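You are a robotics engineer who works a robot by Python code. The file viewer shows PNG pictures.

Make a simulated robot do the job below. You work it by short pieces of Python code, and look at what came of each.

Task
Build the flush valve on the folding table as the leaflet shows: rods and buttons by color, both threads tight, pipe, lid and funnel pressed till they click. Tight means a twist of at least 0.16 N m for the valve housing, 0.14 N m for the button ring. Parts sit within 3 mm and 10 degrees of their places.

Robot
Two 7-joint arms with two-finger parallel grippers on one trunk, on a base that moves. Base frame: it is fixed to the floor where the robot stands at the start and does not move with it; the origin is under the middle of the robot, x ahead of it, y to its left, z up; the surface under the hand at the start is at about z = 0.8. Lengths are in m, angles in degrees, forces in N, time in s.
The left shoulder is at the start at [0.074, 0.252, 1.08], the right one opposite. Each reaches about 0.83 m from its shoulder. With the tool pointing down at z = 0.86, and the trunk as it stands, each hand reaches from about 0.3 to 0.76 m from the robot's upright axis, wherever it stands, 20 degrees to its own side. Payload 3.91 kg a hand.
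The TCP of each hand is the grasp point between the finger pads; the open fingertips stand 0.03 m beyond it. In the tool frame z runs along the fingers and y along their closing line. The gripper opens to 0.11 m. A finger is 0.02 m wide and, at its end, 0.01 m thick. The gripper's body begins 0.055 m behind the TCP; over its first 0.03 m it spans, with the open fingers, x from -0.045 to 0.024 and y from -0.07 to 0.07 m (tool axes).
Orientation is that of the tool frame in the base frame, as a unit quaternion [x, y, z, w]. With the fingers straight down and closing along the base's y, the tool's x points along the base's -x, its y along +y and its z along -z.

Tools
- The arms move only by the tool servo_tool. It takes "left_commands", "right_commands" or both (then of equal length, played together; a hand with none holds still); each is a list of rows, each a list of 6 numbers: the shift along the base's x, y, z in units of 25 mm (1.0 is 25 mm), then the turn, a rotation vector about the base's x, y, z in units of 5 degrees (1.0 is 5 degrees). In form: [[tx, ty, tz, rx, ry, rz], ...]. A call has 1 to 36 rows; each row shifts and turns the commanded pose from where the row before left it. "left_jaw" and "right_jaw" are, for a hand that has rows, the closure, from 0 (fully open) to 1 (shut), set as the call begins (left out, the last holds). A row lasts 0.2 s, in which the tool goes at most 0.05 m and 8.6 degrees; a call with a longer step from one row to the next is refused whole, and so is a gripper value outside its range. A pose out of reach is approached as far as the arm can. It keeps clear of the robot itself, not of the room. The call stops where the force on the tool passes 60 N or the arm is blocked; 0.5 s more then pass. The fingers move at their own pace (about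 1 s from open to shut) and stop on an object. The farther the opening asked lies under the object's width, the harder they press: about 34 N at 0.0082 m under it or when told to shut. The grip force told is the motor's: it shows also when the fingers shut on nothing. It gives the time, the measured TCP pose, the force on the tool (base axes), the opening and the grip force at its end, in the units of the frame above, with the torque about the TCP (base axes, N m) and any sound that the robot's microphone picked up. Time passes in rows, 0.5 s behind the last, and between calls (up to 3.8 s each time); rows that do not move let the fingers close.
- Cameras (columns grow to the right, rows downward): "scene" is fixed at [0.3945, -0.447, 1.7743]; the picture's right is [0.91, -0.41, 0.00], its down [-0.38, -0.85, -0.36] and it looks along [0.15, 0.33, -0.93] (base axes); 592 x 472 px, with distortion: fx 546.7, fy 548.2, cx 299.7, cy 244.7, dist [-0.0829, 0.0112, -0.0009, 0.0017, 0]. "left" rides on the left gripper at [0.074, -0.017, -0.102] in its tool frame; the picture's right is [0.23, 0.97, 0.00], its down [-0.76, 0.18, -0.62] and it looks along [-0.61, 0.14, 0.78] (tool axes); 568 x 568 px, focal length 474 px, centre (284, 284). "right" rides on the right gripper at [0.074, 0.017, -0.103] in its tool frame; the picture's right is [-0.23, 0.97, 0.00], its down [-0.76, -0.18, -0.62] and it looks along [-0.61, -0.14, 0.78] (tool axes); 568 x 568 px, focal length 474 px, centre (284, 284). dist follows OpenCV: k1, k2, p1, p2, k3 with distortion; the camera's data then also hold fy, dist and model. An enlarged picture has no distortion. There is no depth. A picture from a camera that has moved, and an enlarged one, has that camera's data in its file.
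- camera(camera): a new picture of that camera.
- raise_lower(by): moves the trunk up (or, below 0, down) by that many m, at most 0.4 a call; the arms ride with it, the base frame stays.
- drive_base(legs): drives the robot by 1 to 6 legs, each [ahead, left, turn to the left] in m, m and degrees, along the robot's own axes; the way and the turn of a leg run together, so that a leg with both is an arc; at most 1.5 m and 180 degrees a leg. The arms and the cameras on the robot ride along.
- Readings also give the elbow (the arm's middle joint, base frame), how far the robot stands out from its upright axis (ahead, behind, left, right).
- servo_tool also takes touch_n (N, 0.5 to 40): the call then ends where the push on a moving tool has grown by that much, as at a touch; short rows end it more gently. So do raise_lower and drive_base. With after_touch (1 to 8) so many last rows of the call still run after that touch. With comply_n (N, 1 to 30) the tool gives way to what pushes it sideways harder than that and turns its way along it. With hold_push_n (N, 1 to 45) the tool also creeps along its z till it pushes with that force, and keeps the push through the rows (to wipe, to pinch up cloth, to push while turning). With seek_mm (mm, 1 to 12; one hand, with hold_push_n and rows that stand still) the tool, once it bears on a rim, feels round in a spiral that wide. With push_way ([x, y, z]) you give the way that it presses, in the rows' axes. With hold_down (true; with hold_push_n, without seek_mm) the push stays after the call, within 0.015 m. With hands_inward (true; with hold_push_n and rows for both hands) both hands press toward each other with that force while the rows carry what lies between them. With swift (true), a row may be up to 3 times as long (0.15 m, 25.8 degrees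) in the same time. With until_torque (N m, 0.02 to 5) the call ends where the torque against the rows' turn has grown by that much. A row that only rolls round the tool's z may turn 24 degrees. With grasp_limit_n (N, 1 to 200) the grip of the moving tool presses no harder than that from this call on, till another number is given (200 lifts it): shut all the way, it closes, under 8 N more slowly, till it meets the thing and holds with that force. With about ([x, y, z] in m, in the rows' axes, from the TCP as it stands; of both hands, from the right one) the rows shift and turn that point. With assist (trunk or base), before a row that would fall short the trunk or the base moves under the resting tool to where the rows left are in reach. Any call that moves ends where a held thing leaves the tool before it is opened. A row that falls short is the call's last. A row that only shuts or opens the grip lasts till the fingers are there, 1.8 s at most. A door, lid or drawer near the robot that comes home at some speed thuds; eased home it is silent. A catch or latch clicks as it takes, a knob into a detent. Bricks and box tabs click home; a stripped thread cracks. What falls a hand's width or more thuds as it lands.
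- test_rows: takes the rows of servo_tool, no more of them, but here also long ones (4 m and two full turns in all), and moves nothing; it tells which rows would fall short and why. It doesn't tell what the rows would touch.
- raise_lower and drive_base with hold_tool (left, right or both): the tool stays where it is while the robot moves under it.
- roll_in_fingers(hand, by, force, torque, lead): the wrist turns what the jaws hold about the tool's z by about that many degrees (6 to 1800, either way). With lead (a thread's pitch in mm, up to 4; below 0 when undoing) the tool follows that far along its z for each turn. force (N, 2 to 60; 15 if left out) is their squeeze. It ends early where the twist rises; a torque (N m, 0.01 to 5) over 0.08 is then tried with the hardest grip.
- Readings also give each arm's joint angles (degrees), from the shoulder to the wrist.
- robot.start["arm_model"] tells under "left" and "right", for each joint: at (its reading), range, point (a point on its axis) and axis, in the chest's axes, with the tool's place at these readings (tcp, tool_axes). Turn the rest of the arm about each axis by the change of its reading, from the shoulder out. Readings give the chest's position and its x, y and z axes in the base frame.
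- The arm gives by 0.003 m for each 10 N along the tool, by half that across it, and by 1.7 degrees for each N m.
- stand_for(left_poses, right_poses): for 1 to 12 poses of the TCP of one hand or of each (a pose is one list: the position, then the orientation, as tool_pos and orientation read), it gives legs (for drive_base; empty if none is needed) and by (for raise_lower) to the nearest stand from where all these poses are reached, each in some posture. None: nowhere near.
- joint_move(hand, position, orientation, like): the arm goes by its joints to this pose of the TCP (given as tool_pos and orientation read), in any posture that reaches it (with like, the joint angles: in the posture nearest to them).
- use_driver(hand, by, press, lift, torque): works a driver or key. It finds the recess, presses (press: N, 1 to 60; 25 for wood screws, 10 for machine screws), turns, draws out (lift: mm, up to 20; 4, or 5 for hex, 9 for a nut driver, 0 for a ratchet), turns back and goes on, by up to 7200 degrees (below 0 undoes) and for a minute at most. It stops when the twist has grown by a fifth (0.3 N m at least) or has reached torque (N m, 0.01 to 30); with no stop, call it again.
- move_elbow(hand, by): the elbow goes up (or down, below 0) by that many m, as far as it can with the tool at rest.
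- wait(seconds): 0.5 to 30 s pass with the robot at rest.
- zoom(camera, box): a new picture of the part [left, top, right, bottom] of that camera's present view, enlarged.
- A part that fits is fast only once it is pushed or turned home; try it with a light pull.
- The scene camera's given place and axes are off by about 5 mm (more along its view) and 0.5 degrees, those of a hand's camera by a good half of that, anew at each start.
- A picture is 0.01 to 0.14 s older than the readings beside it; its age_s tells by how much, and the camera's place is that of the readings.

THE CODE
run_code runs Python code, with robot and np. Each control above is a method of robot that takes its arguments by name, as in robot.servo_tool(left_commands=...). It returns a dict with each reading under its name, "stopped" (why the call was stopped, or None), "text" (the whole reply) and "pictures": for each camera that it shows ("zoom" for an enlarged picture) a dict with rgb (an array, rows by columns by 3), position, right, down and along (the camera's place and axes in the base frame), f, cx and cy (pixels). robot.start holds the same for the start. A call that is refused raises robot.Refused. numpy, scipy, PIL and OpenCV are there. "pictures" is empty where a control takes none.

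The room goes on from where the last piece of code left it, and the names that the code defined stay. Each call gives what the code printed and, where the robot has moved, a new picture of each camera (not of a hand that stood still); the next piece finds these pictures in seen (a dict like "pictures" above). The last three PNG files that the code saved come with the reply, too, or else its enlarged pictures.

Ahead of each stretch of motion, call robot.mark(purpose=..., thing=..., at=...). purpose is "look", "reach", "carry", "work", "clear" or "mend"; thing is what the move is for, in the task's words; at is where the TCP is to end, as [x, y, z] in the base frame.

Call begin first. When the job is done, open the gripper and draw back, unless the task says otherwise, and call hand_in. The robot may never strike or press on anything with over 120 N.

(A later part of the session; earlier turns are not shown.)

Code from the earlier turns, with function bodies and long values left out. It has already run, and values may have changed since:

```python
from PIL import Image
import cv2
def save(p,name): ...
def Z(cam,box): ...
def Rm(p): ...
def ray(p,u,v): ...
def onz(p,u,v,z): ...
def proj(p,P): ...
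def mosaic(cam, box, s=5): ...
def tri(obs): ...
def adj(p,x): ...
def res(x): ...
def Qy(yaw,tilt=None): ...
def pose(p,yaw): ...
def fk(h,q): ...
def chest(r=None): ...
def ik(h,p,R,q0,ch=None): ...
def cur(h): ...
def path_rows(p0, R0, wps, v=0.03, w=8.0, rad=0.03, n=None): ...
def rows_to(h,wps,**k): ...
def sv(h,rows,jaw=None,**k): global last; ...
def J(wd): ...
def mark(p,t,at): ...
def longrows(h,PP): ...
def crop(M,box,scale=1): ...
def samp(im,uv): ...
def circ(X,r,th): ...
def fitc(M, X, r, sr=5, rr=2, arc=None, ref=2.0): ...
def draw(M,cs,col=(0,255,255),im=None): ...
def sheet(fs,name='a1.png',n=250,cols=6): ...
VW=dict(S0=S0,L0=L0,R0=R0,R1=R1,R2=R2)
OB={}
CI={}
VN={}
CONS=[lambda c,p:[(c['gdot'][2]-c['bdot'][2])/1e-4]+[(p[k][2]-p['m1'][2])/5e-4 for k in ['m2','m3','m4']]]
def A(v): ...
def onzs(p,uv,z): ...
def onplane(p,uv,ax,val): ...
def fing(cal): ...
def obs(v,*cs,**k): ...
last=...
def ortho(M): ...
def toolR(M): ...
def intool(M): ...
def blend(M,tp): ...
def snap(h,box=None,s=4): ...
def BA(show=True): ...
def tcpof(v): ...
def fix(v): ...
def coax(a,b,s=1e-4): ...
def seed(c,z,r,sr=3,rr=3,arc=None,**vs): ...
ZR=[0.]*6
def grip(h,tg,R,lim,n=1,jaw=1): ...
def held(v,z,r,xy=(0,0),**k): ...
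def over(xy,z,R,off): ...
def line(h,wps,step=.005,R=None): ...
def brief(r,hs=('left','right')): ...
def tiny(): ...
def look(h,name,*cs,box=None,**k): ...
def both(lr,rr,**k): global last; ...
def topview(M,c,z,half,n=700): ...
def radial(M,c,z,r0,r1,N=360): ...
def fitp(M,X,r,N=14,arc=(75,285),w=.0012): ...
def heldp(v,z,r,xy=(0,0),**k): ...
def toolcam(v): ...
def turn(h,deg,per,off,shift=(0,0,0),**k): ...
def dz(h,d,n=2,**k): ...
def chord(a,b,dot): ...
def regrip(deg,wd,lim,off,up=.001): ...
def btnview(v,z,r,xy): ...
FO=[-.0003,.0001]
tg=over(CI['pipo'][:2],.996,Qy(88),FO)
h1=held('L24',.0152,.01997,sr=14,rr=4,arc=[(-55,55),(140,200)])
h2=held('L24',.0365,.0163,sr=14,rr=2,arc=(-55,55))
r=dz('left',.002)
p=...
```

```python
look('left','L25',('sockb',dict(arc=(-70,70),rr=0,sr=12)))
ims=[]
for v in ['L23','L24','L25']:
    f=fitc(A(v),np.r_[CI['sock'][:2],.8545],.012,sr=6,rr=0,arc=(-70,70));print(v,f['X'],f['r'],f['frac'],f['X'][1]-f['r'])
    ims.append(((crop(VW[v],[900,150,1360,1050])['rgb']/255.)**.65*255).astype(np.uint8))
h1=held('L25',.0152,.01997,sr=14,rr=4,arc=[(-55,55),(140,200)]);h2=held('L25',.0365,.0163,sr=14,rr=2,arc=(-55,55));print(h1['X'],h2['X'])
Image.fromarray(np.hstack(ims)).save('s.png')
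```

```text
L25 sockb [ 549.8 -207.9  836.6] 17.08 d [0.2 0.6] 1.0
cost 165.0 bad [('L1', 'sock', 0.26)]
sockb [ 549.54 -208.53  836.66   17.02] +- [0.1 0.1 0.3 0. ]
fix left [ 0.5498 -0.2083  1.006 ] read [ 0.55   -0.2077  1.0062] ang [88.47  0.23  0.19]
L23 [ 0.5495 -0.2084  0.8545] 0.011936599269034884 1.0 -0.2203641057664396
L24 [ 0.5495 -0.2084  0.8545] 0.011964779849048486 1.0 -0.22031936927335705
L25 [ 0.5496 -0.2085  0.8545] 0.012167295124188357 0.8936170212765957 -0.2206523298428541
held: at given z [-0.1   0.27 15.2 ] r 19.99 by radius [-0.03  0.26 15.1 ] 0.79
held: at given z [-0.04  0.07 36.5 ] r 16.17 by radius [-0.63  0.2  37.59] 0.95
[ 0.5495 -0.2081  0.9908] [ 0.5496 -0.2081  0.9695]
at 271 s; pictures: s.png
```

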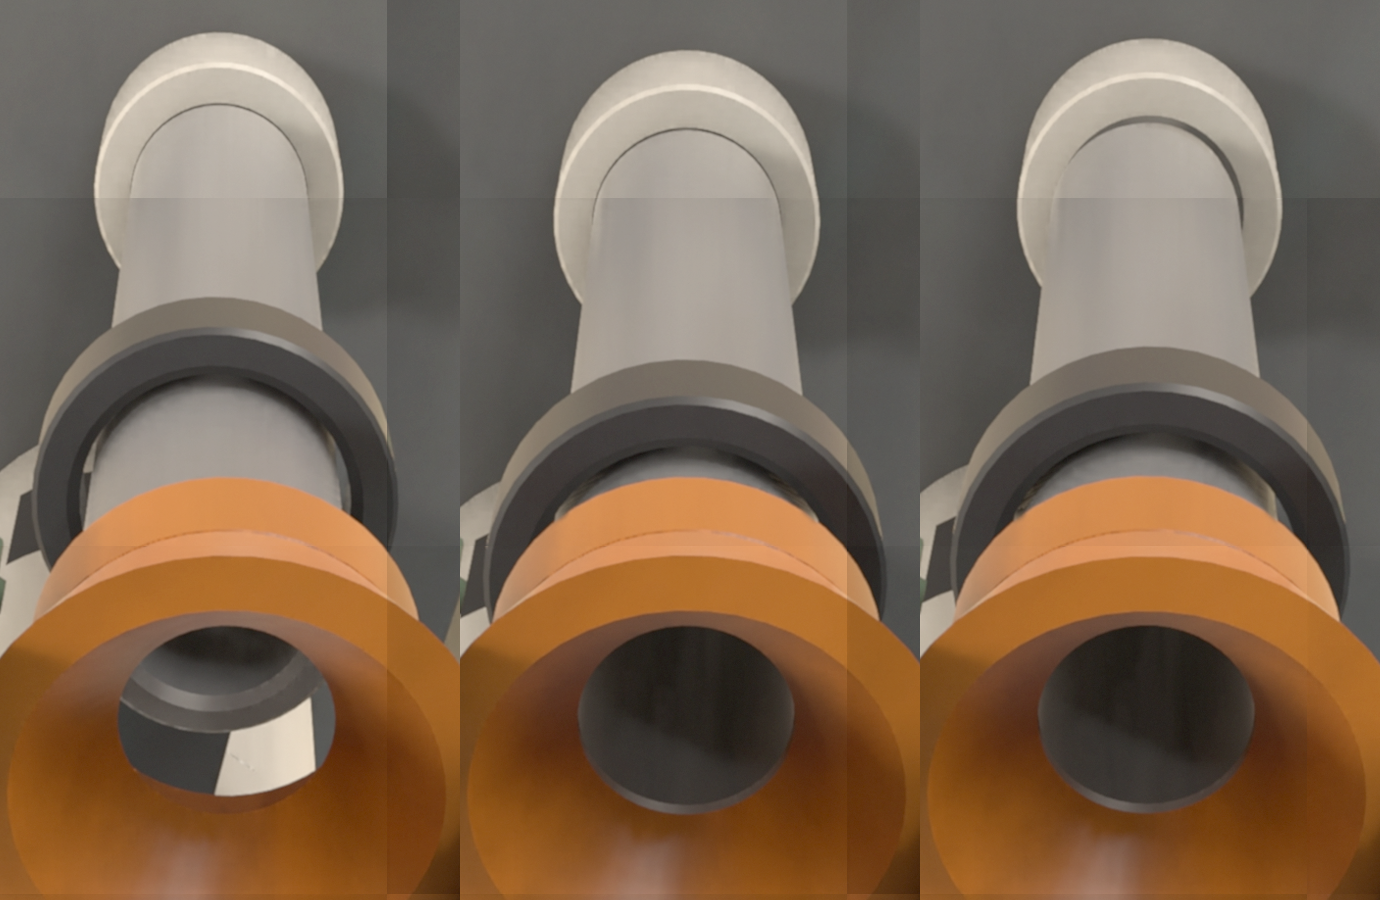

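```python
p,_=cur('left');xy=over(CI['sock'][:2],1.,Qy(88),[-.0001,.0002])[:2];mark('mend','pipe',np.r_[xy,1.004])
sv('left',line('left',[np.r_[xy,1.015]],step=.003,R=Qy(88.3)))
last['left_tool_pos']=np.r_[xy,1.015]
r=sv('left',line('left',[np.r_[xy,.992]],step=.002)+[ZR]*2,touch_n=18)
look('left','L26',('sockb',dict(arc=(-70,70),rr=0,sr=12)))
h1=held('L26',.0152,.01997,sr=14,rr=4,arc=[(-55,55),(140,200)]);print(h1['X'])
Image.fromarray(np.hstack([((crop(VW[v],[900,150,1360,1050])['rgb']/255.)**.65*255).astype(np.uint8) for v in ['L24','L26']])).save('s.png')
```

```text
left [0.5493, -0.2066, 1.0145] ang [87.9  0.1 -0.1] F [-0.5, 0.0, 0.4] T [0.0, 0.07, 0.03] w 0.0373 g 33.9 q [110  -3 -84  86 -92  96  -3]
left [0.5495, -0.208, 1.0032] ang [87.9  0.1 -0.2] F [0.1, 0.8, -0.2] T [0.01, 0.05, 0.01] w 0.0373 g 34.1 q [109  -3 -85  86 -93  95  -3]
  stopped: stopped in row 12 (left hand): the force on the tool changed by as much as was asked; the commanded pose now lies on the row's line, as far along as the tool got []
L26 sockb [ 549.5 -208.3  836.7] 17.06 d [-0.1  0.2] 1.0
cost 165.1 bad [('L1', 'sock', 0.26)]
sockb [ 549.54 -208.53  836.67   17.02] +- [0.1 0.1 0.3 0. ]
fix left [ 0.5494 -0.2086  1.0036] read [ 0.5495 -0.208   1.0032] ang [87.92  0.08 -0.29]
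held: at given z [-0.1   0.29 15.2 ] r 20.03 by radius [ 0.11  0.24 14.87] 0.84
[ 0.5492 -0.2084  0.9884]
at 275 s; pictures: scene, s.png
```

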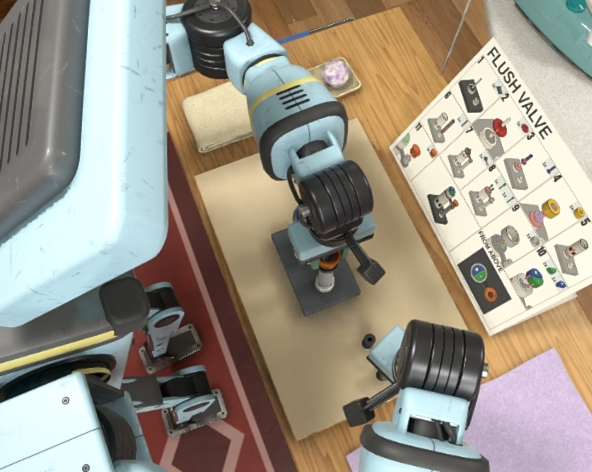

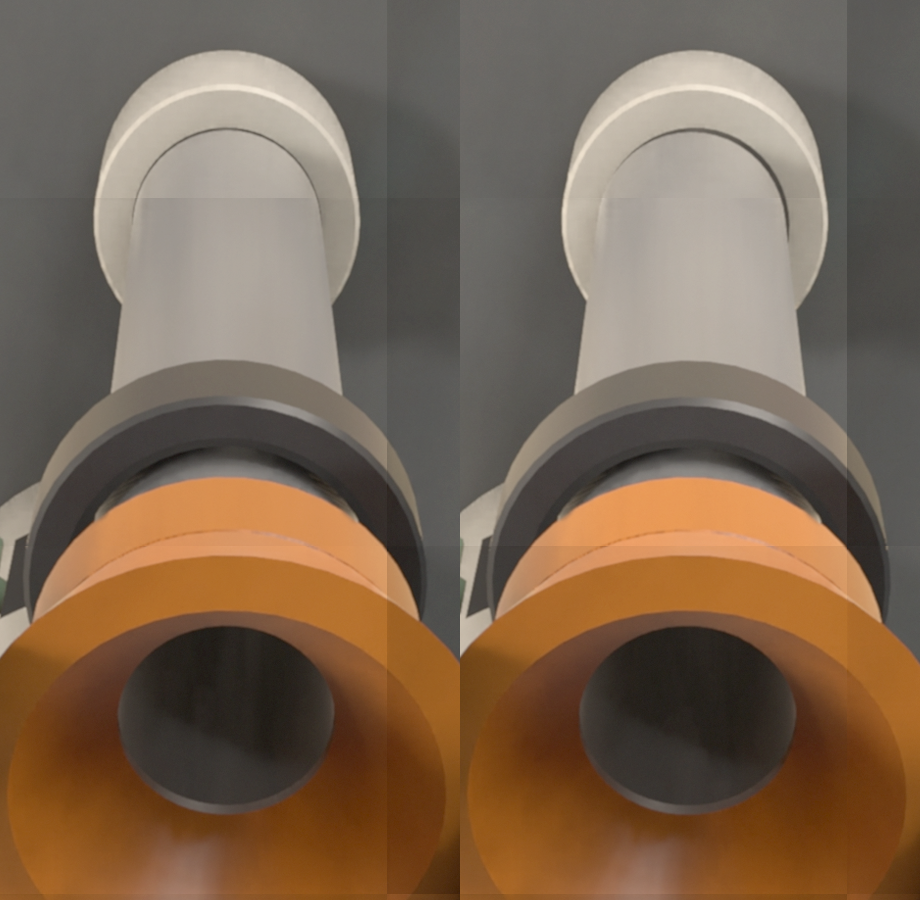

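```python
p,_=cur('left');mark('mend','pipe',np.r_[xy,1.004])
r=sv('left',line('left',[np.r_[xy,1.036]],step=.004,R=Qy(88)),touch_n=6)
look('left','L27','gd2',('sockb',dict(arc=(-70,70),rr=0,sr=12)),sr=20,rr=1)
h1=held('L27',.0152,.01997,sr=14,rr=4,arc=[(-55,55),(140,200)])
h2=held('L27',.1655,.01046,sr=8,rr=1,arc=(-60,60));print(h1['X'],h2['X'],CI['sock'])
Mc=crop(A('L27'),[900,100,1360,600],2);Image.fromarray(draw(Mc,[(h2['X'],h2['r'])])).save('s.png')
```

```text
left [0.5496, -0.2089, 1.0371] ang [87.9 -0.  -0.2] F [0.9, 0.5, -0.8] T [-0.01, 0.0, -0.03] w 0.0373 g 34.0 q [112  -3 -83  86 -91  97  -3]
L27 gd2 [ 551.6 -148.4  993.7] 2.95 d [-0.1  1.2] 0.94
L27 sockb [ 549.4 -208.1  836.7] 17.15 d [-0.2  0.4] 1.0
cost 168.5 bad [('L1', 'sock', 0.26)]
gd2 [ 551.71 -149.59  993.8     2.9 ] +- [0.1 0.1 0.3 0. ]
sockb [ 549.53 -208.54  836.7    17.02] +- [0.1 0.1 0.3 0. ]
fix left [ 0.5496 -0.2085  1.0364] read [ 0.5496 -0.2089  1.0371] ang [87.94  0.01 -0.18]
held: at given z [-0.17  0.24 15.2 ] r 20.08 by radius [ 0.22  0.15 14.59] 0.79
held: at given z [  0.12   0.13 165.5 ] r 10.55 by radius [  0.75  -0.01 163.24] 1.0
[ 0.5494 -0.2083  1.0212] [ 0.55   -0.2086  0.8709] [ 0.5495 -0.2085  0.8538  0.017 ]
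at 277 s; pictures: scene, left, s.png
```

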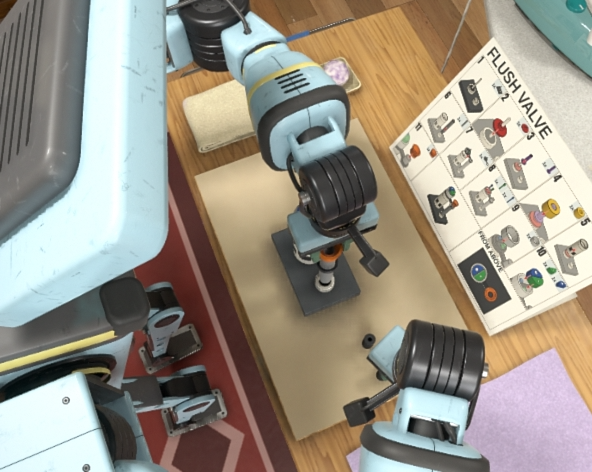

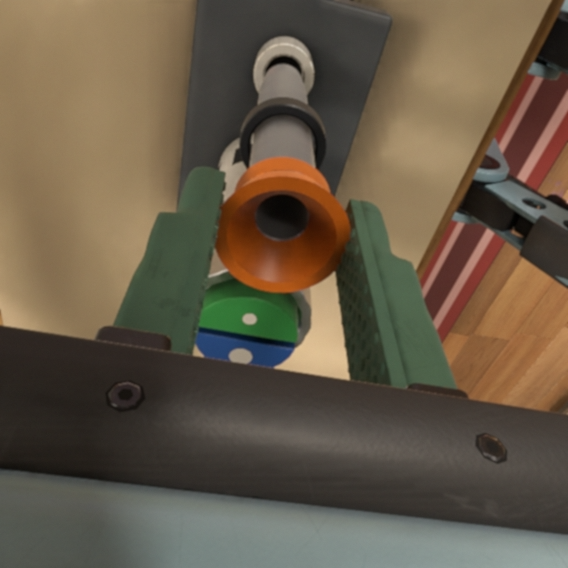

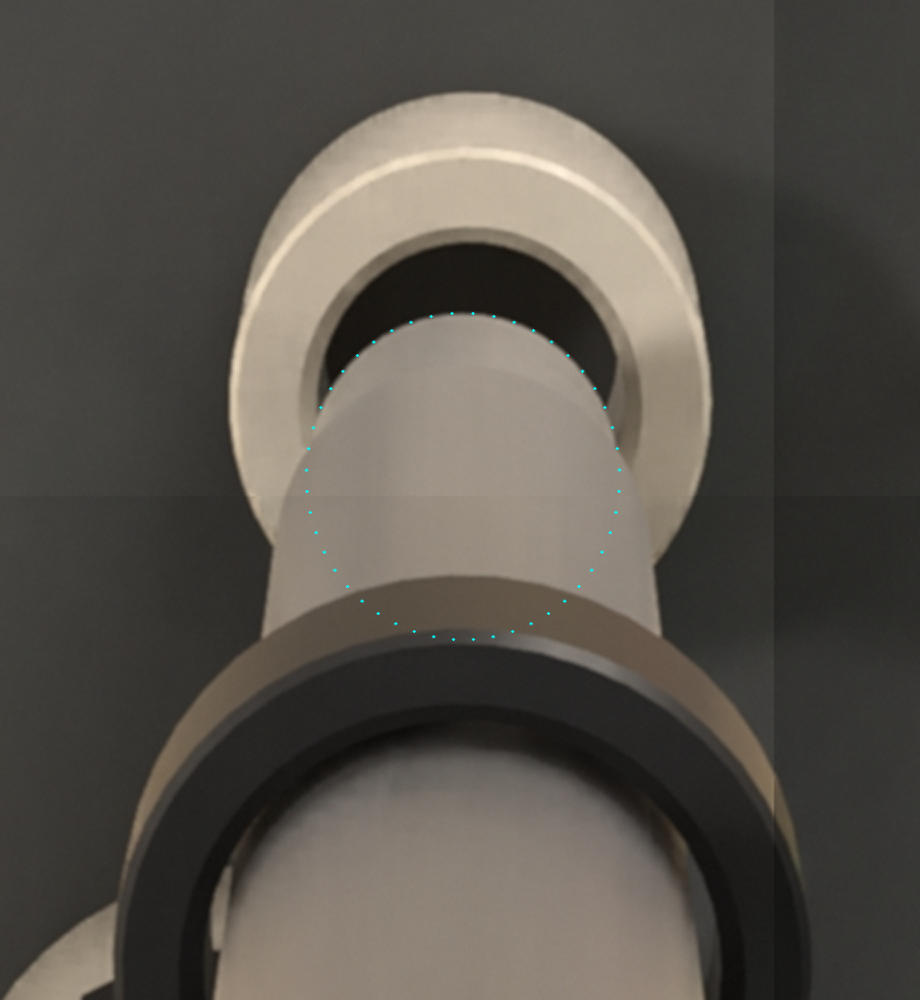

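```python
p,_=cur('left')
r=sv('left',line('left',[p+[-.0003,0,-.008]],step=.004)+[[0,0,-.003/.025,0,0,0]]*13+[ZR]*2,touch_n=18)
look('left','L28',('sockb',dict(arc=(-70,70),rr=0,sr=12)))
h1=held('L28',.0152,.01997,sr=14,rr=4,arc=[(-55,55),(140,200)]);print(h1['X'])
Image.fromarray(np.hstack([((crop(VW[v],[900,150,1360,1050])['rgb']/255.)**.65*255).astype(np.uint8) for v in ['L24','L28']])).save('s.png')
```

```text
left [0.5494, -0.208, 1.0039] ang [87.9  0.1 -0.2] F [-0.1, 0.4, -1.5] T [0.0, -0.02, 0.0] w 0.0372 g 33.9 q [109  -3 -85  86 -93  95  -3]
  stopped: stopped in row 15 (left hand): the force on the tool changed by as much as was asked; the commanded pose now lies on the row's line, as far along as the tool got []
L28 sockb [ 549.5 -207.7  836.7] 17.08 d [-0.   0.8] 1.0
cost 169.2 bad [('L1', 'sock', 0.26)]
sockb [ 549.53 -208.52  836.74   17.03] +- [0.1 0.1 0.3 0. ]
fix left [ 0.5492 -0.2087  1.0038] read [ 0.5494 -0.208   1.0039] ang [88.03  0.11 -0.32]
held: at given z [-0.09  0.28 15.2 ] r 20.03 by radius [ 0.13  0.23 14.86] 0.86
[ 0.549  -0.2086  0.9886]
at 281 s; pictures: scene, left, s.png
```

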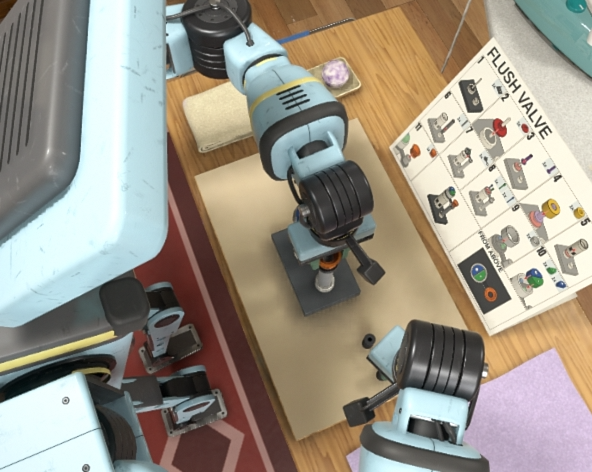

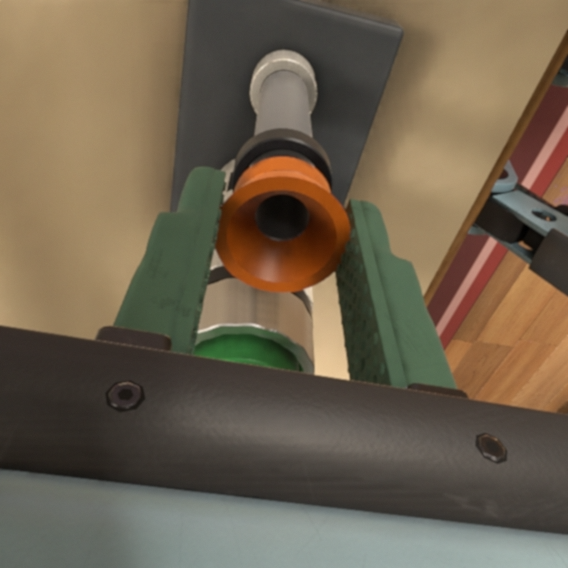

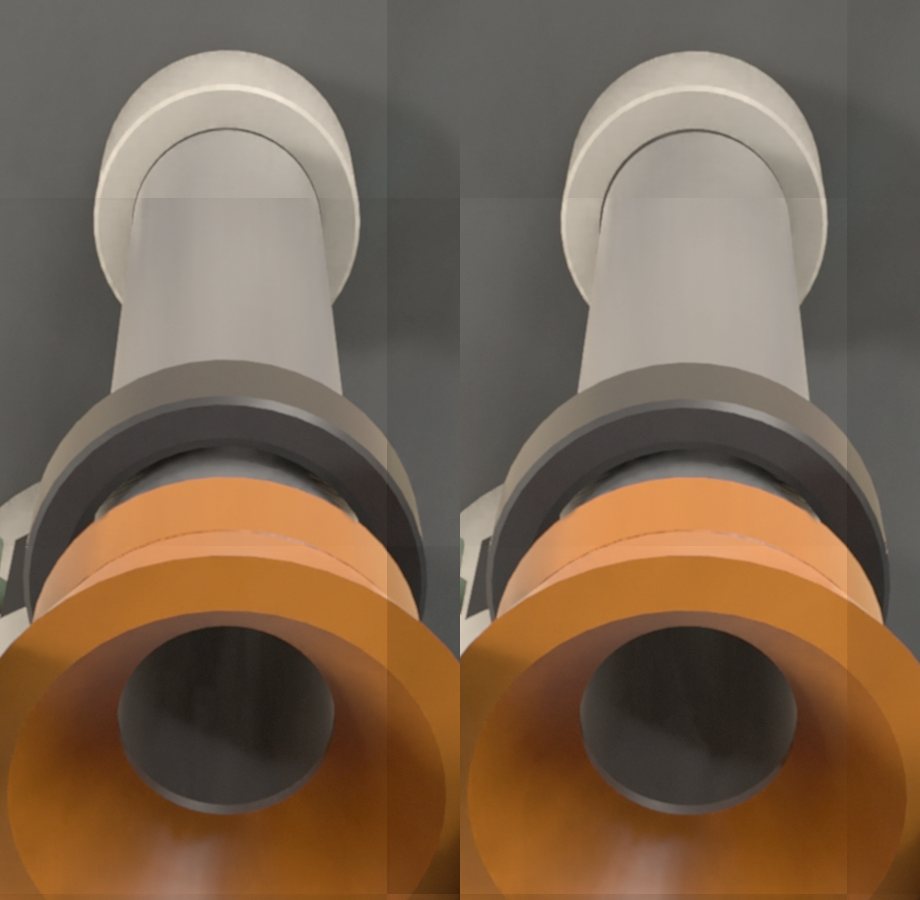

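```python
r=sv('left',[[0,0,-.003/.025,0,0,0]]*4+[ZR]*5)
print(r['text'][-300:]);tiny()
```

```text
left [0.5497, -0.2081, 1.0034] ang [87.7 -0.3 -0.2] F [0.25, 1.89, 25.32] T [0.03, -0.01, -0.03] w 0.0371 g 34.0 q [109  -3 -85  86 -94  94  -3]
  stopped: None ['heard: snap']
the tool's z of: [160.0, -180.0]
trunk travel left (down, up): [-0.443, 0.071]
robot x, y, heading: [0.1353, -0.1095, -0.0]
stands out: [0.473, 0.28, 0.31, 0.614]
chest position: [0.1644, -0.1076, 1.1919]
chest axes: [[0.93, -0.0002, -0.3676], [0.0, 1.0, -0.0005], [0.3676, 0.0005, 0.93]]
heard: snap
at 283 s; pictures: scene, t.png
```

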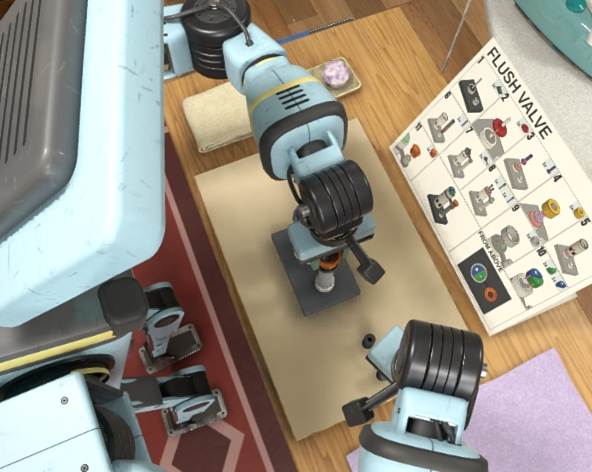

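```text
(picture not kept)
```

```python
p,_=cur('left');mark('work','funnel and pipe',p)
r=sv('left',[[0,0,.0036/.025,0,0,0]]*3+[[0,0,.0009/.025,0,0,0]]*3+[ZR]*3)
look('left','L29',('sockb',dict(arc=(-70,70),rr=0,sr=12)))
h1=held('L29',.0152,.01997,sr=14,rr=4,arc=[(-55,55),(140,200)]);print(h1['X'])
Image.fromarray(np.hstack([((crop(VW[v],[900,150,1360,1050],.7)['rgb']/255.)**.65*255).astype(np.uint8) for v in ['L24','L29']])).save('s.png')
```

```text
left [0.5524, -0.2078, 1.0047] ang [87.9  0.1  0.1] F [-0.25, 0.04, -0.38] T [-0.05, 0.0, 0.0] w 0.0371 g 34.1 q [109  -3 -85  86 -93  95  -3]
  stopped: None ['heard: pop']
L29 sockb [ 551.2 -209.   836.7] 17.07 d [ 1.6 -0.5] 1.0
cost 172.8 bad [('L1', 'sock', 0.26)]
sockb [ 549.57 -208.53  836.71   17.03] +- [0.1 0.1 0.3 0. ]
fix left [ 0.5505 -0.2077  1.0051] read [ 0.5524 -0.2078  1.0047] ang [88.01 -0.09  0.09]
held: at given z [-0.6   0.38 15.2 ] r 20.1 by radius [-0.11  0.27 14.44] 0.9
[ 0.5501 -0.2071  0.9899]
at 285 s; pictures: scene, s.png
```

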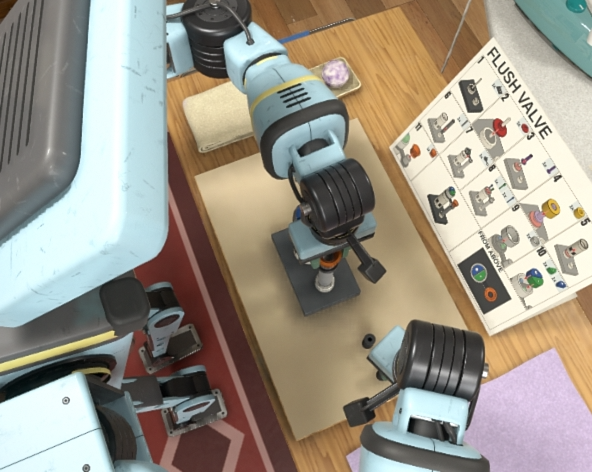

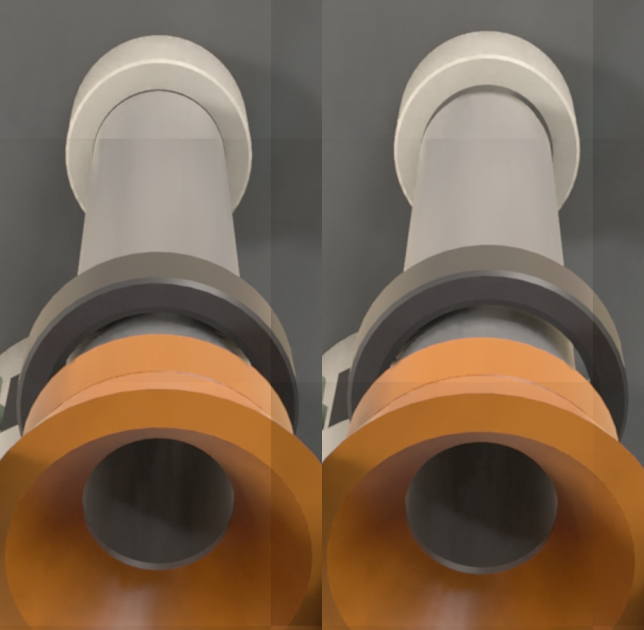

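```python
mark('mend','pipe',np.r_[xy,1.004])
xy=over(CI['sock'][:2],1.,Qy(88),[-.0003,.0003])[:2]
r=sv('left',line('left',[np.r_[xy,1.012],np.r_[xy,1.036]],step=.004,R=Qy(88)),touch_n=6)
look('left','L30','gd2',('sockb',dict(arc=(-70,70),rr=0,sr=12)),sr=20,rr=1)
h1=held('L30',.0146,.01997,sr=14,rr=4,arc=[(-55,55),(140,200)])
h2=held('L30',.165,.01046,sr=8,rr=1,arc=(-60,60));print(h1['X'],h2['X'],CI['sock'])
e=CI['sock'][:2]-(h1['X'][:2]+h2['X'][:2])/2;print(e)
if np.linalg.norm(h1['X'][:2]-h2['X'][:2])<.0015 and np.linalg.norm(e)<.002 and h2['frac']>.8:
    p,_=cur('left')
    r=sv('left',line('left',[p+np.r_[e*.8,-.008],np.r_[p[:2]+e*.8,1.004]],step=.004),touch_n=8)
    if not r['stopped']:
        r=sv('left',[[0,0,-.003/.025,0,0,0]]*4+[ZR]*5)
tiny()
```

```text
left [0.548, -0.2098, 1.0361] ang [87.9  0.2 -0. ] F [-0.4, 0.2, -1.5] T [0.05, 0.0, -0.02] w 0.0371 g 33.5 q [112  -3 -83  86 -91  97  -3]
L30 gd2 [ 550.9 -150.3  993.8] 2.92 d [-0.8 -0.7] 0.98
L30 sockb [ 549.1 -209.3  836.7] 17.09 d [-0.5 -0.7] 1.0
cost 176.9 bad [('L1', 'sock', 0.26)]
gd2 [ 551.67 -149.61  993.86    2.9 ] +- [0.1 0.1 0.3 0. ]
sockb [ 549.57 -208.54  836.69   17.04] +- [0.1 0.1 0.3 0. ]
fix left [ 0.5491 -0.2096  1.0365] read [ 0.548  -0.2098  1.0361] ang [87.94  0.1  -0.01]
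held: at given z [-0.31  0.25 14.6 ] r 20.08 by radius [ 0.11  0.16 13.96] 0.91
held: at given z [  0.22   0.28 165.  ] r 10.5 by radius [  0.52   0.22 163.95] 0.98
[ 0.5489 -0.2092  1.0219] [ 0.5489 -0.2095  0.8715] [ 0.5496 -0.2085  0.8538  0.017 ]
[0.0007 0.0009]
left [0.5491, -0.2091, 1.0047] ang [87.9  0.2 -0. ] F [0.0, -0.2, 2.3] T [-0.03, 0.0, -0.01] w 0.0371 g 34.2 q [109  -3 -85  86 -93  95  -3]
left [0.5498, -0.2089, 1.0034] ang [87.7 -0.2 -0.3] F [0.53, 1.85, 24.5] T [0.05, 0.04, -0.04] w 0.0371 g 34.4 q [109  -3 -85  86 -94  94  -3]
  stopped: None ['heard: snap']
at 291 s; pictures: scene, s.png, t.png
```

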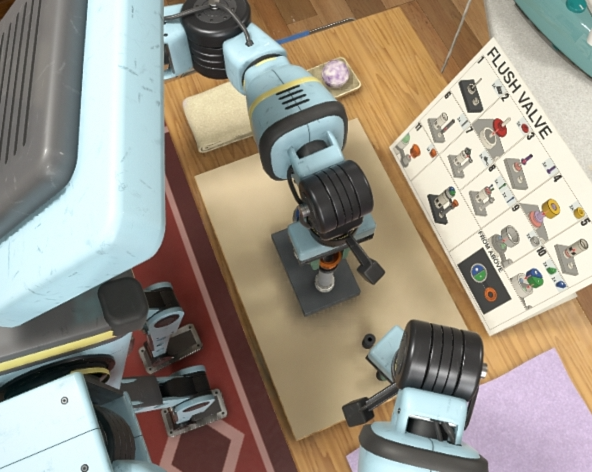

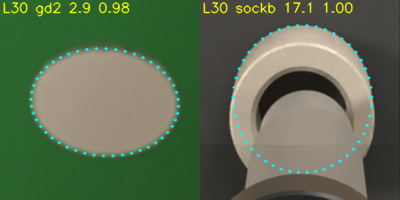

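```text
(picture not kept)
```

```python
p,_=cur('left');mark('work','funnel and pipe',p)
r=sv('left',[[0,0,.002/.025,0,0,0]]*4+[ZR]*3)
look('left','L31',('sockb',dict(arc=(-70,70),rr=0,sr=12)))
for v in ['L24','L25','L26','L28','L29','L31']:
    M=A(v);p,R=tcpof(v);o=M['position']
    a=fitc(M,np.r_[CI['sock'][:2],.9478],.0175,sr=14,rr=3,arc=(-75,75))
    b=fitc(M,p+R.apply([0,0,.015]),.01997,sr=14,rr=3,arc=[(-55,55),(140,200)])
    s=fitc(M,np.r_[CI['sock'][:2],.8367],.017,sr=6,rr=2,arc=(-75,75))
    zb=(o+(b['X']-o)*.01997/b['r'])
    print(v,'loop',(a['X']*1000).round(2),round(a['r']*1000,3),'near',round((a['X'][1]-a['r'])*1000,2),round(a['frac'],2),'sock near',round((s['X'][1]-s['r'])*1000,2),'rim',(zb*1000).round(2))
Image.fromarray(np.hstack([((crop(VW[v],[900,150,1360,1050],.8)['rgb']/255.)**.65*255).astype(np.uint8) for v in ['L24','L28','L31']])).save('s.png')
```

```text
left [0.55, -0.2086, 1.0034] ang [87.9  0.   0. ] F [-0.56, -0.71, 5.92] T [-0.05, 0.06, -0.04] w 0.0371 g 34.3 q [109  -3 -85  86 -93  94  -3]
L31 sockb [ 549.4 -208.3  836.7] 17.08 d [-0.2  0.3] 1.0
cost 177.1 bad [('L1', 'sock', 0.26)]
sockb [ 549.57 -208.54  836.71   17.04] +- [0.1 0.1 0.3 0. ]
fix left [ 0.5498 -0.2085  1.0032] read [ 0.55   -0.2086  1.0034] ang [87.9  -0.12  0.03]
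L24 loop [ 549.5  -208.67  947.8 ] 17.516 near -226.19 0.94 sock near -225.56 rim [ 549.13 -208.44  988.96]
L25 loop [ 549.5  -208.76  947.8 ] 17.5 near -226.26 0.92 sock near -225.56 rim [ 549.56 -208.23  990.98]
L26 loop [ 549.57 -208.87  947.8 ] 17.478 near -226.35 0.92 sock near -225.57 rim [ 549.26 -208.67  988.71]
L28 loop [ 549.46 -208.8   947.8 ] 17.51 near -226.31 0.94 sock near -225.56 rim [ 549.15 -208.87  988.89]
L29 loop [ 549.62 -208.62  947.8 ] 17.502 near -226.12 0.94 sock near -225.56 rim [ 550.2  -207.56  990.59]
L31 loop [ 549.58 -208.76  947.8 ] 17.501 near -226.27 0.94 sock near -225.57 rim [ 549.56 -208.39  988.9 ]
at 292 s; pictures: scene, s.png
```

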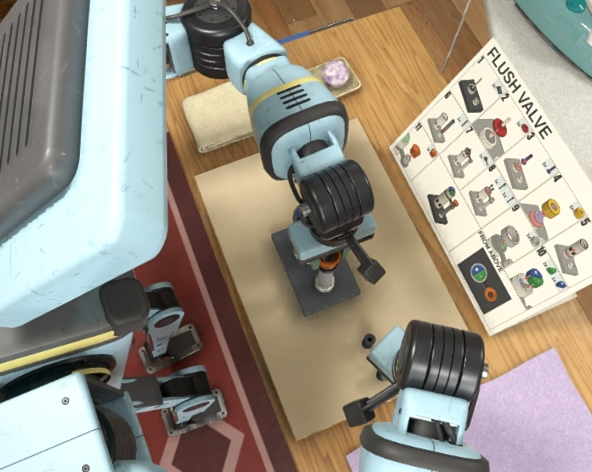

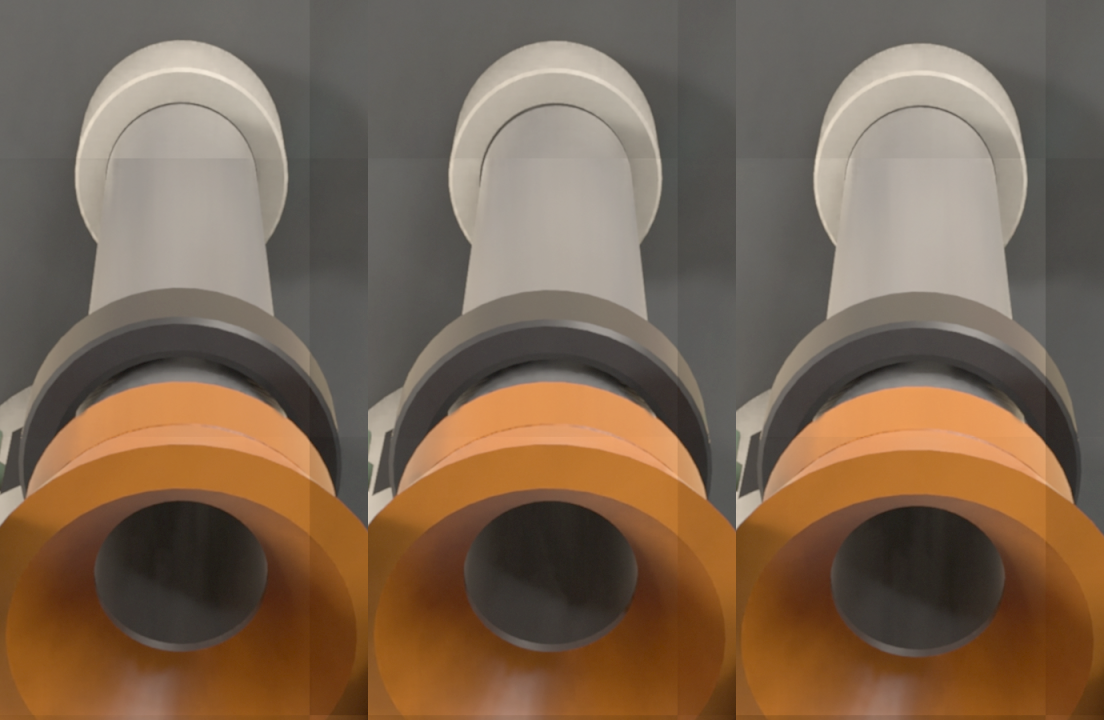

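```python
r=sv('left',[[-.00008/.025,-.00014/.025,.0011/.025,0,0,0]]*3+[ZR]*4);tiny()
```

```text
left [0.5499, -0.2088, 1.0034] ang [87.9  0.1  0.2] F [-0.31, 0.04, -3.64] T [-0.1, 0.12, -0.01] w 0.0371 g 33.8 q [109  -3 -85  86 -93  95  -3]
at 294 s; pictures: scene, t.png
```

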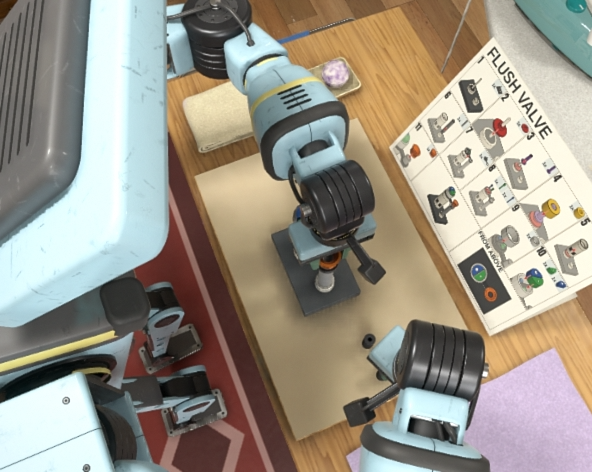

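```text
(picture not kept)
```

```python
mark('clear','funnel',[.50,0.0,1.09])
r=sv('left',[[0,0,-.0016/.025,0,0,0]])
if 'pop' not in r['text']:
    r=sv('left',[ZR],jaw=J(.07))
    if 'pop' not in r['text']:
        VW['L32']=snap('left')
        p,_=cur('left')
        sv('left',rows_to('left',[(p+[0,0,.075],None),([.50,0.0,1.09],Qy(20))],rad=.03))
        save(crop(VW['L32'],[750,150,1550,1500],.6),'s.png')
VW['S4']=mosaic('scene',[190,115,490,440],4.5);save(crop(VW['S4'],[0,0,1375,1487],.7),'a1.png')
save(Z('scene',[258,190,375,320]),'a2.png')
```

```text
left [0.5485, -0.2092, 1.0038] ang [87.9  0.   0.2] F [-0.7, 0.9, 2.5] T [0.03, 0.01, -0.01] w 0.0371 g 33.8 q [109  -3 -85  86 -93  95  -3]
  stopped: None ['heard: pop']
at 294 s; pictures: scene, a1.png, a2.png
```

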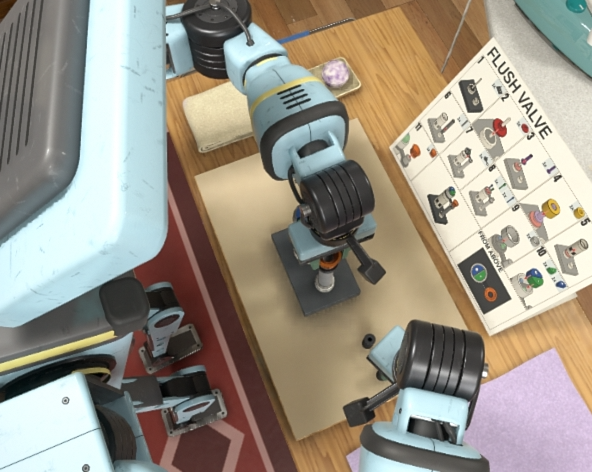

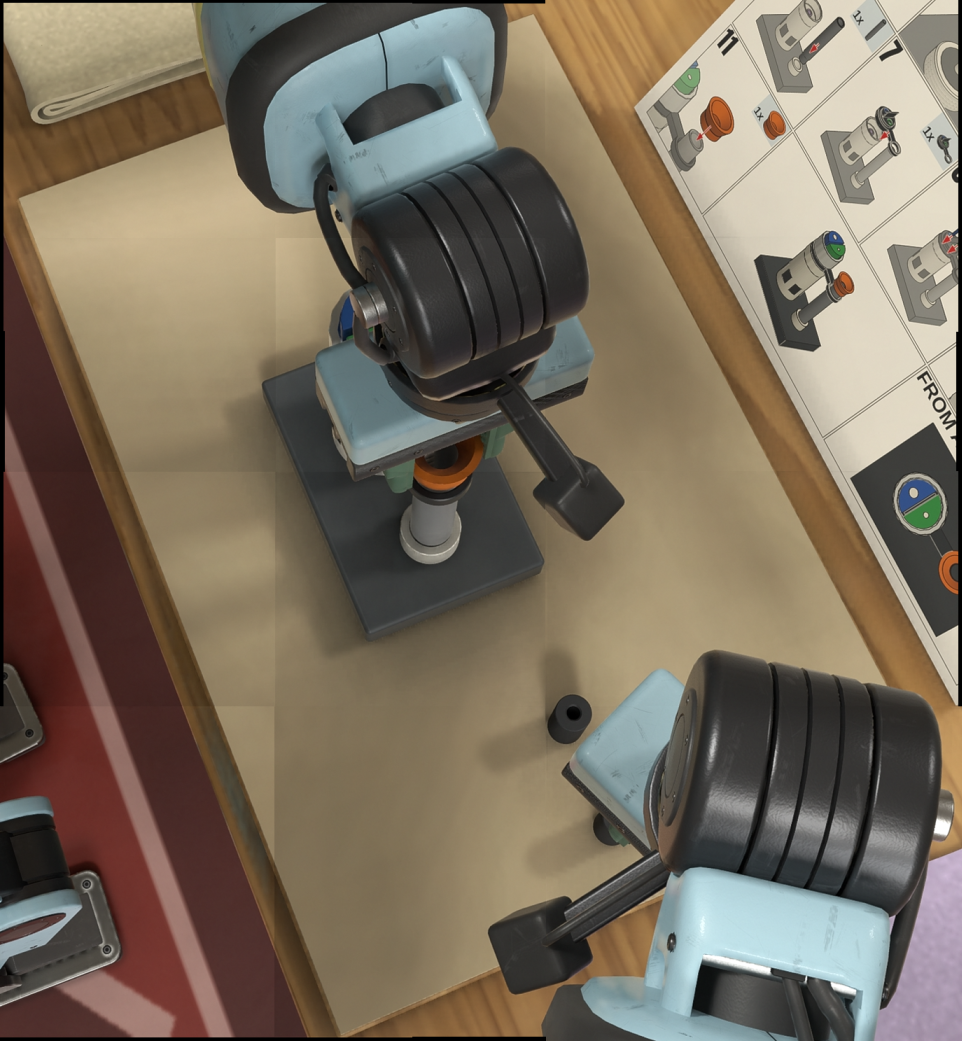

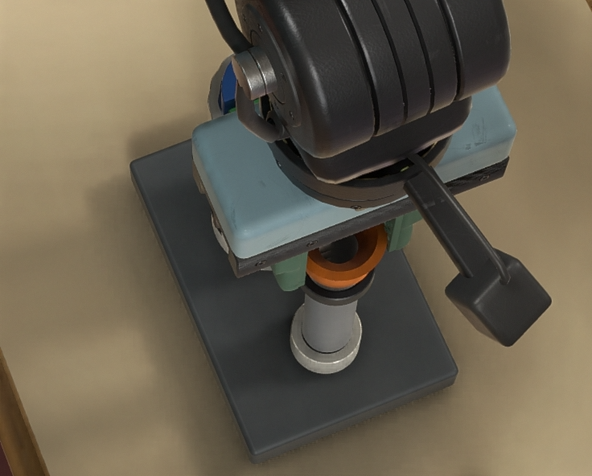

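```python
look('left','L33',('sockb',dict(arc=(-70,70),rr=0,sr=12)))
mark('mend','pipe',np.r_[xy,1.004])
xy=over(CI['sock'][:2],1.,Qy(88),[-.0001,.0003])[:2]
r=sv('left',line('left',[np.r_[xy,1.012],np.r_[xy,1.036]],step=.004,R=Qy(88)),touch_n=6)
look('left','L34','gd2',('sockb',dict(arc=(-70,70),rr=0,sr=12)),sr=20,rr=1)
h1=held('L34',.0144,.01997,sr=14,rr=4,arc=[(-55,55),(140,200)])
h2=held('L34',.165,.01046,sr=8,rr=1,arc=(-60,60));print(h1['X'],h2['X'],CI['sock'])
e=CI['sock'][:2]-(h1['X'][:2]+h2['X'][:2])/2;print(e)
Mc=crop(A('L34'),[900,100,1360,1100],.8);Image.fromarray(draw(Mc,[(h2['X'],h2['r'])])).save('s.png')
```

```text
L33 sockb [ 549.  -208.2  836.7] 17.08 d [-0.5  0.3] 1.0
cost 177.7 bad [('L1', 'sock', 0.26)]
sockb [ 549.56 -208.53  836.73   17.04] +- [0.1 0.1 0.3 0. ]
fix left [ 0.5495 -0.2089  1.0043] read [ 0.5485 -0.2092  1.0038] ang [87.9   0.03  0.05]
left [0.5496, -0.2092, 1.0321] ang [87.9  0.   0.2] F [-0.6, 0.5, -0.2] T [0.01, 0.01, -0.03] w 0.0371 g 34.3 q [111  -3 -83  86 -91  97  -3]
L34 gd2 [ 551.5 -149.2  993.9] 2.92 d [-0.2  0.4] 0.99
L34 sockb [ 549.3 -208.1  836.7] 17.08 d [-0.2  0.4] 1.0
cost 178.4 bad [('L1', 'sock', 0.26)]
gd2 [ 551.66 -149.6   993.88    2.91] +- [0.1 0.1 0.3 0. ]
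sockb [ 549.55 -208.53  836.75   17.04] +- [0.1 0.1 0.3 0. ]
fix left [ 0.5492 -0.2095  1.0321] read [ 0.5496 -0.2092  1.0321] ang [87.94  0.05  0.09]
held: at given z [-0.26  0.27 14.4 ] r 20.08 by radius [ 0.17  0.18 13.74] 0.79
held: at given z [  0.1   -0.92 165.  ] r 10.54 by radius [  0.67  -1.04 162.95] 1.0
[ 0.5489 -0.2092  1.0177] [ 0.5498 -0.2095  0.8671] [ 0.5495 -0.2085  0.8538  0.017 ]
[0.0002 0.0008]
at 296 s; pictures: scene, left, s.png
```

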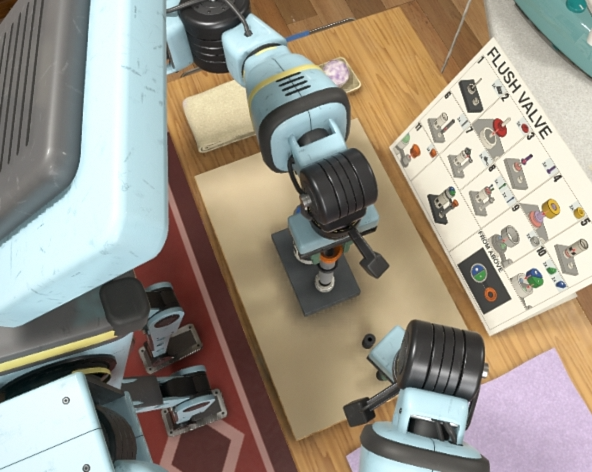

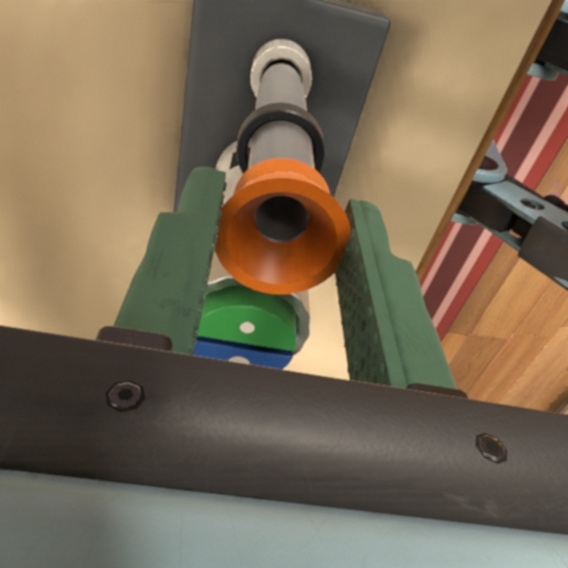

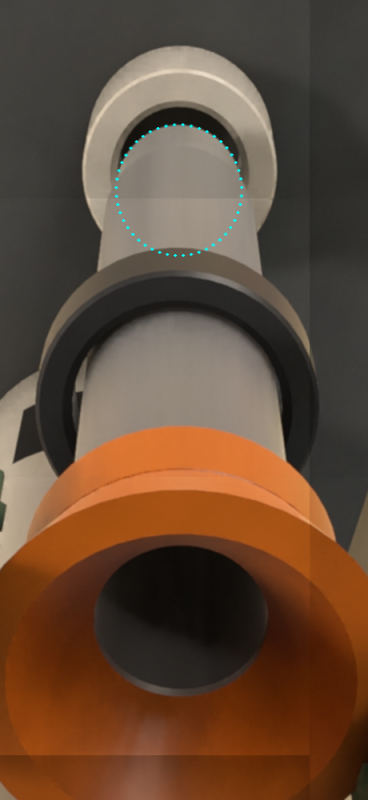

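```python
p,_=cur('left')
r=sv('left',line('left',[p+np.r_[e*.8,-.008],np.r_[p[:2]+e*.8,1.004]],step=.004),touch_n=8)
if not r['stopped']:
    r=sv('left',[[0,0,-.003/.025,0,0,0]]*4+[ZR]*5)
    if 'snap' in r['text'] and 'pop' not in r['text']:
        up=(r['left_mean force'][2]-8)/2.33/1000;mark('clear','funnel',[.50,0.0,1.09])
        r=sv('left',[[0,0,up/4/.025,0,0,0]]*4+[ZR]*2)
        if 'pop' not in r['text']:
            r=sv('left',[ZR],jaw=J(.07))
VW['L35']=snap('left');save(crop(VW['L35'],[800,150,1500,1300],.7),'s.png')
```

```text
left [0.5497, -0.2068, 1.0042] ang [87.9 -0.1  0.2] F [-0.9, -0.3, 0.4] T [-0.14, 0.06, 0.0] w 0.0371 g 33.6 q [109  -3 -85  86 -93  95  -3]
left [0.5488, -0.2085, 1.0019] ang [87.9 -0.4 -0.4] F [1.55, -1.04, 23.75] T [0.04, -0.03, -0.06] w 0.0371 g 34.0 q [109  -3 -85  87 -94  94  -3]
  stopped: None ['heard: snap']
left [0.549, -0.2085, 1.0019] ang [87.9 -0.2 -0.2] F [0.37, -1.69, 5.92] T [-0.06, -0.07, -0.03] w 0.0371 g 33.9 q [109  -3 -85  87 -93  94  -3]
left [0.5493, -0.2082, 1.0024] ang [87.9 -0.2 -0.2] F [-0.07, 0.13, 0.01] T [0.0, 0.02, -0.03] w 0.07 g 0.1 q [109  -3 -85  87 -93  94  -3]
at 303 s; pictures: scene, left, s.png
```

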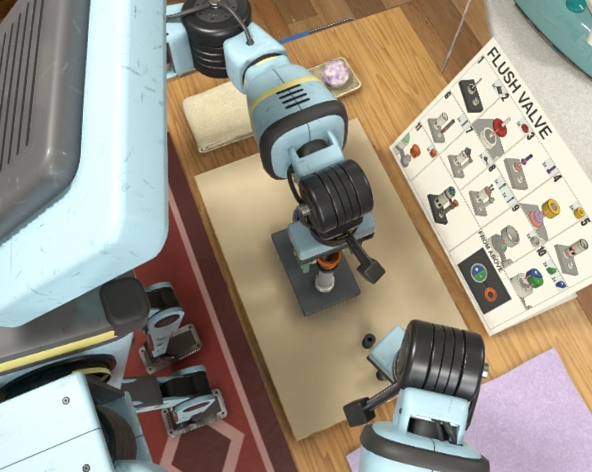

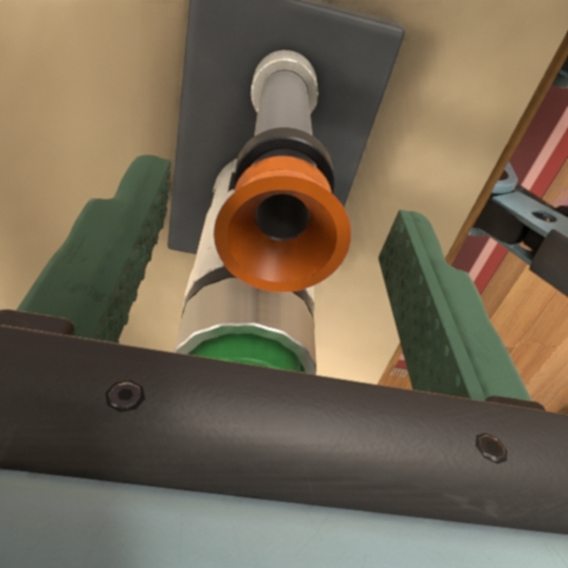

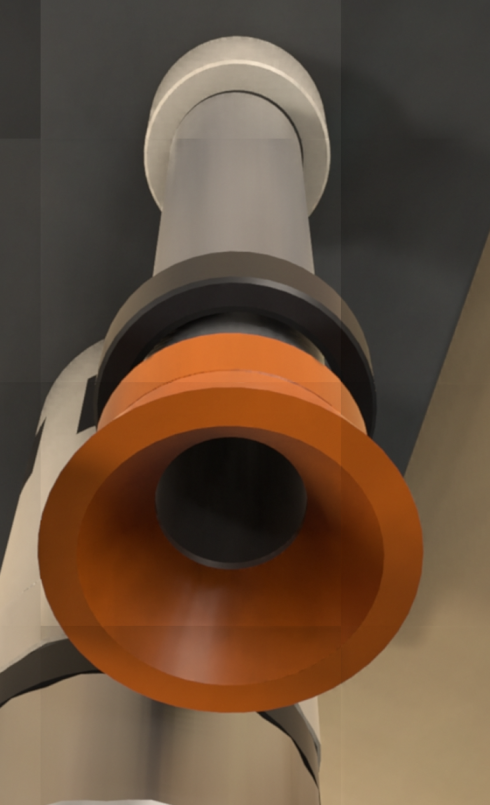

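```python
CI['loop']=np.r_[.54955,-.20873,.9478,.0175]
for v in ['L23','L24','L31']: obs(v,'loop',sr=6,rr=2,arc=(-75,75))
obs('L35','sockb',arc=(-70,70),rr=0,sr=12);obs('L35','loop',sr=16,rr=2,arc=(-75,75));BA(['loop']);fix('L35')
M=A('L35');b=fitc(M,[.5495,-.2085,.9889],.01997,sr=12,rr=3,arc=(60,300));print(b['X'],b['r'],b['frac'])
ims=[]
for v in ['L23','L24','L26','L28','L31','L35']:
    im=topview(A(v),CI['sock'],.8545,.016,400).astype(float);im=np.clip(im/np.percentile(im,97)*255,0,255).astype(np.uint8);im=np.ascontiguousarray(np.rot90(im));cv2.putText(im,v,(170,300),0,.8,(255,0,0),2);ims.append(im[:320])
Image.fromarray(np.vstack([np.hstack(ims[:3]),np.hstack(ims[3:])])).save('s.png')
```

```text
L23 loop [ 549.5 -208.7  947.8] 17.52 d [-0.1 -0. ] 0.98
L24 loop [ 549.5 -208.7  947.8] 17.51 d [-0.1  0.1] 0.94
L31 loop [ 549.6 -208.7  947.8] 17.51 d [ 0. -0.] 0.94
L35 sockb [ 549.  -208.5  836.7] 17.08 d [-0.5  0. ] 1.0
L35 loop [ 549.1 -208.8  947.8] 17.52 d [-0.5 -0. ] 0.96
cost 179.7 bad [('L1', 'sock', 0.26)]
loop [ 549.6  -209.26  948.93   17.38] +- [0.3 1.5 3.3 0.4]
fix left [ 0.55   -0.208   1.0036] read [ 0.5493 -0.2082  1.0024] ang [87.94 -0.12 -0.26]
[ 0.5498 -0.2084  0.9889] 0.019899716786196266 0.8395061728395061
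at 303 s; pictures: s.png
```

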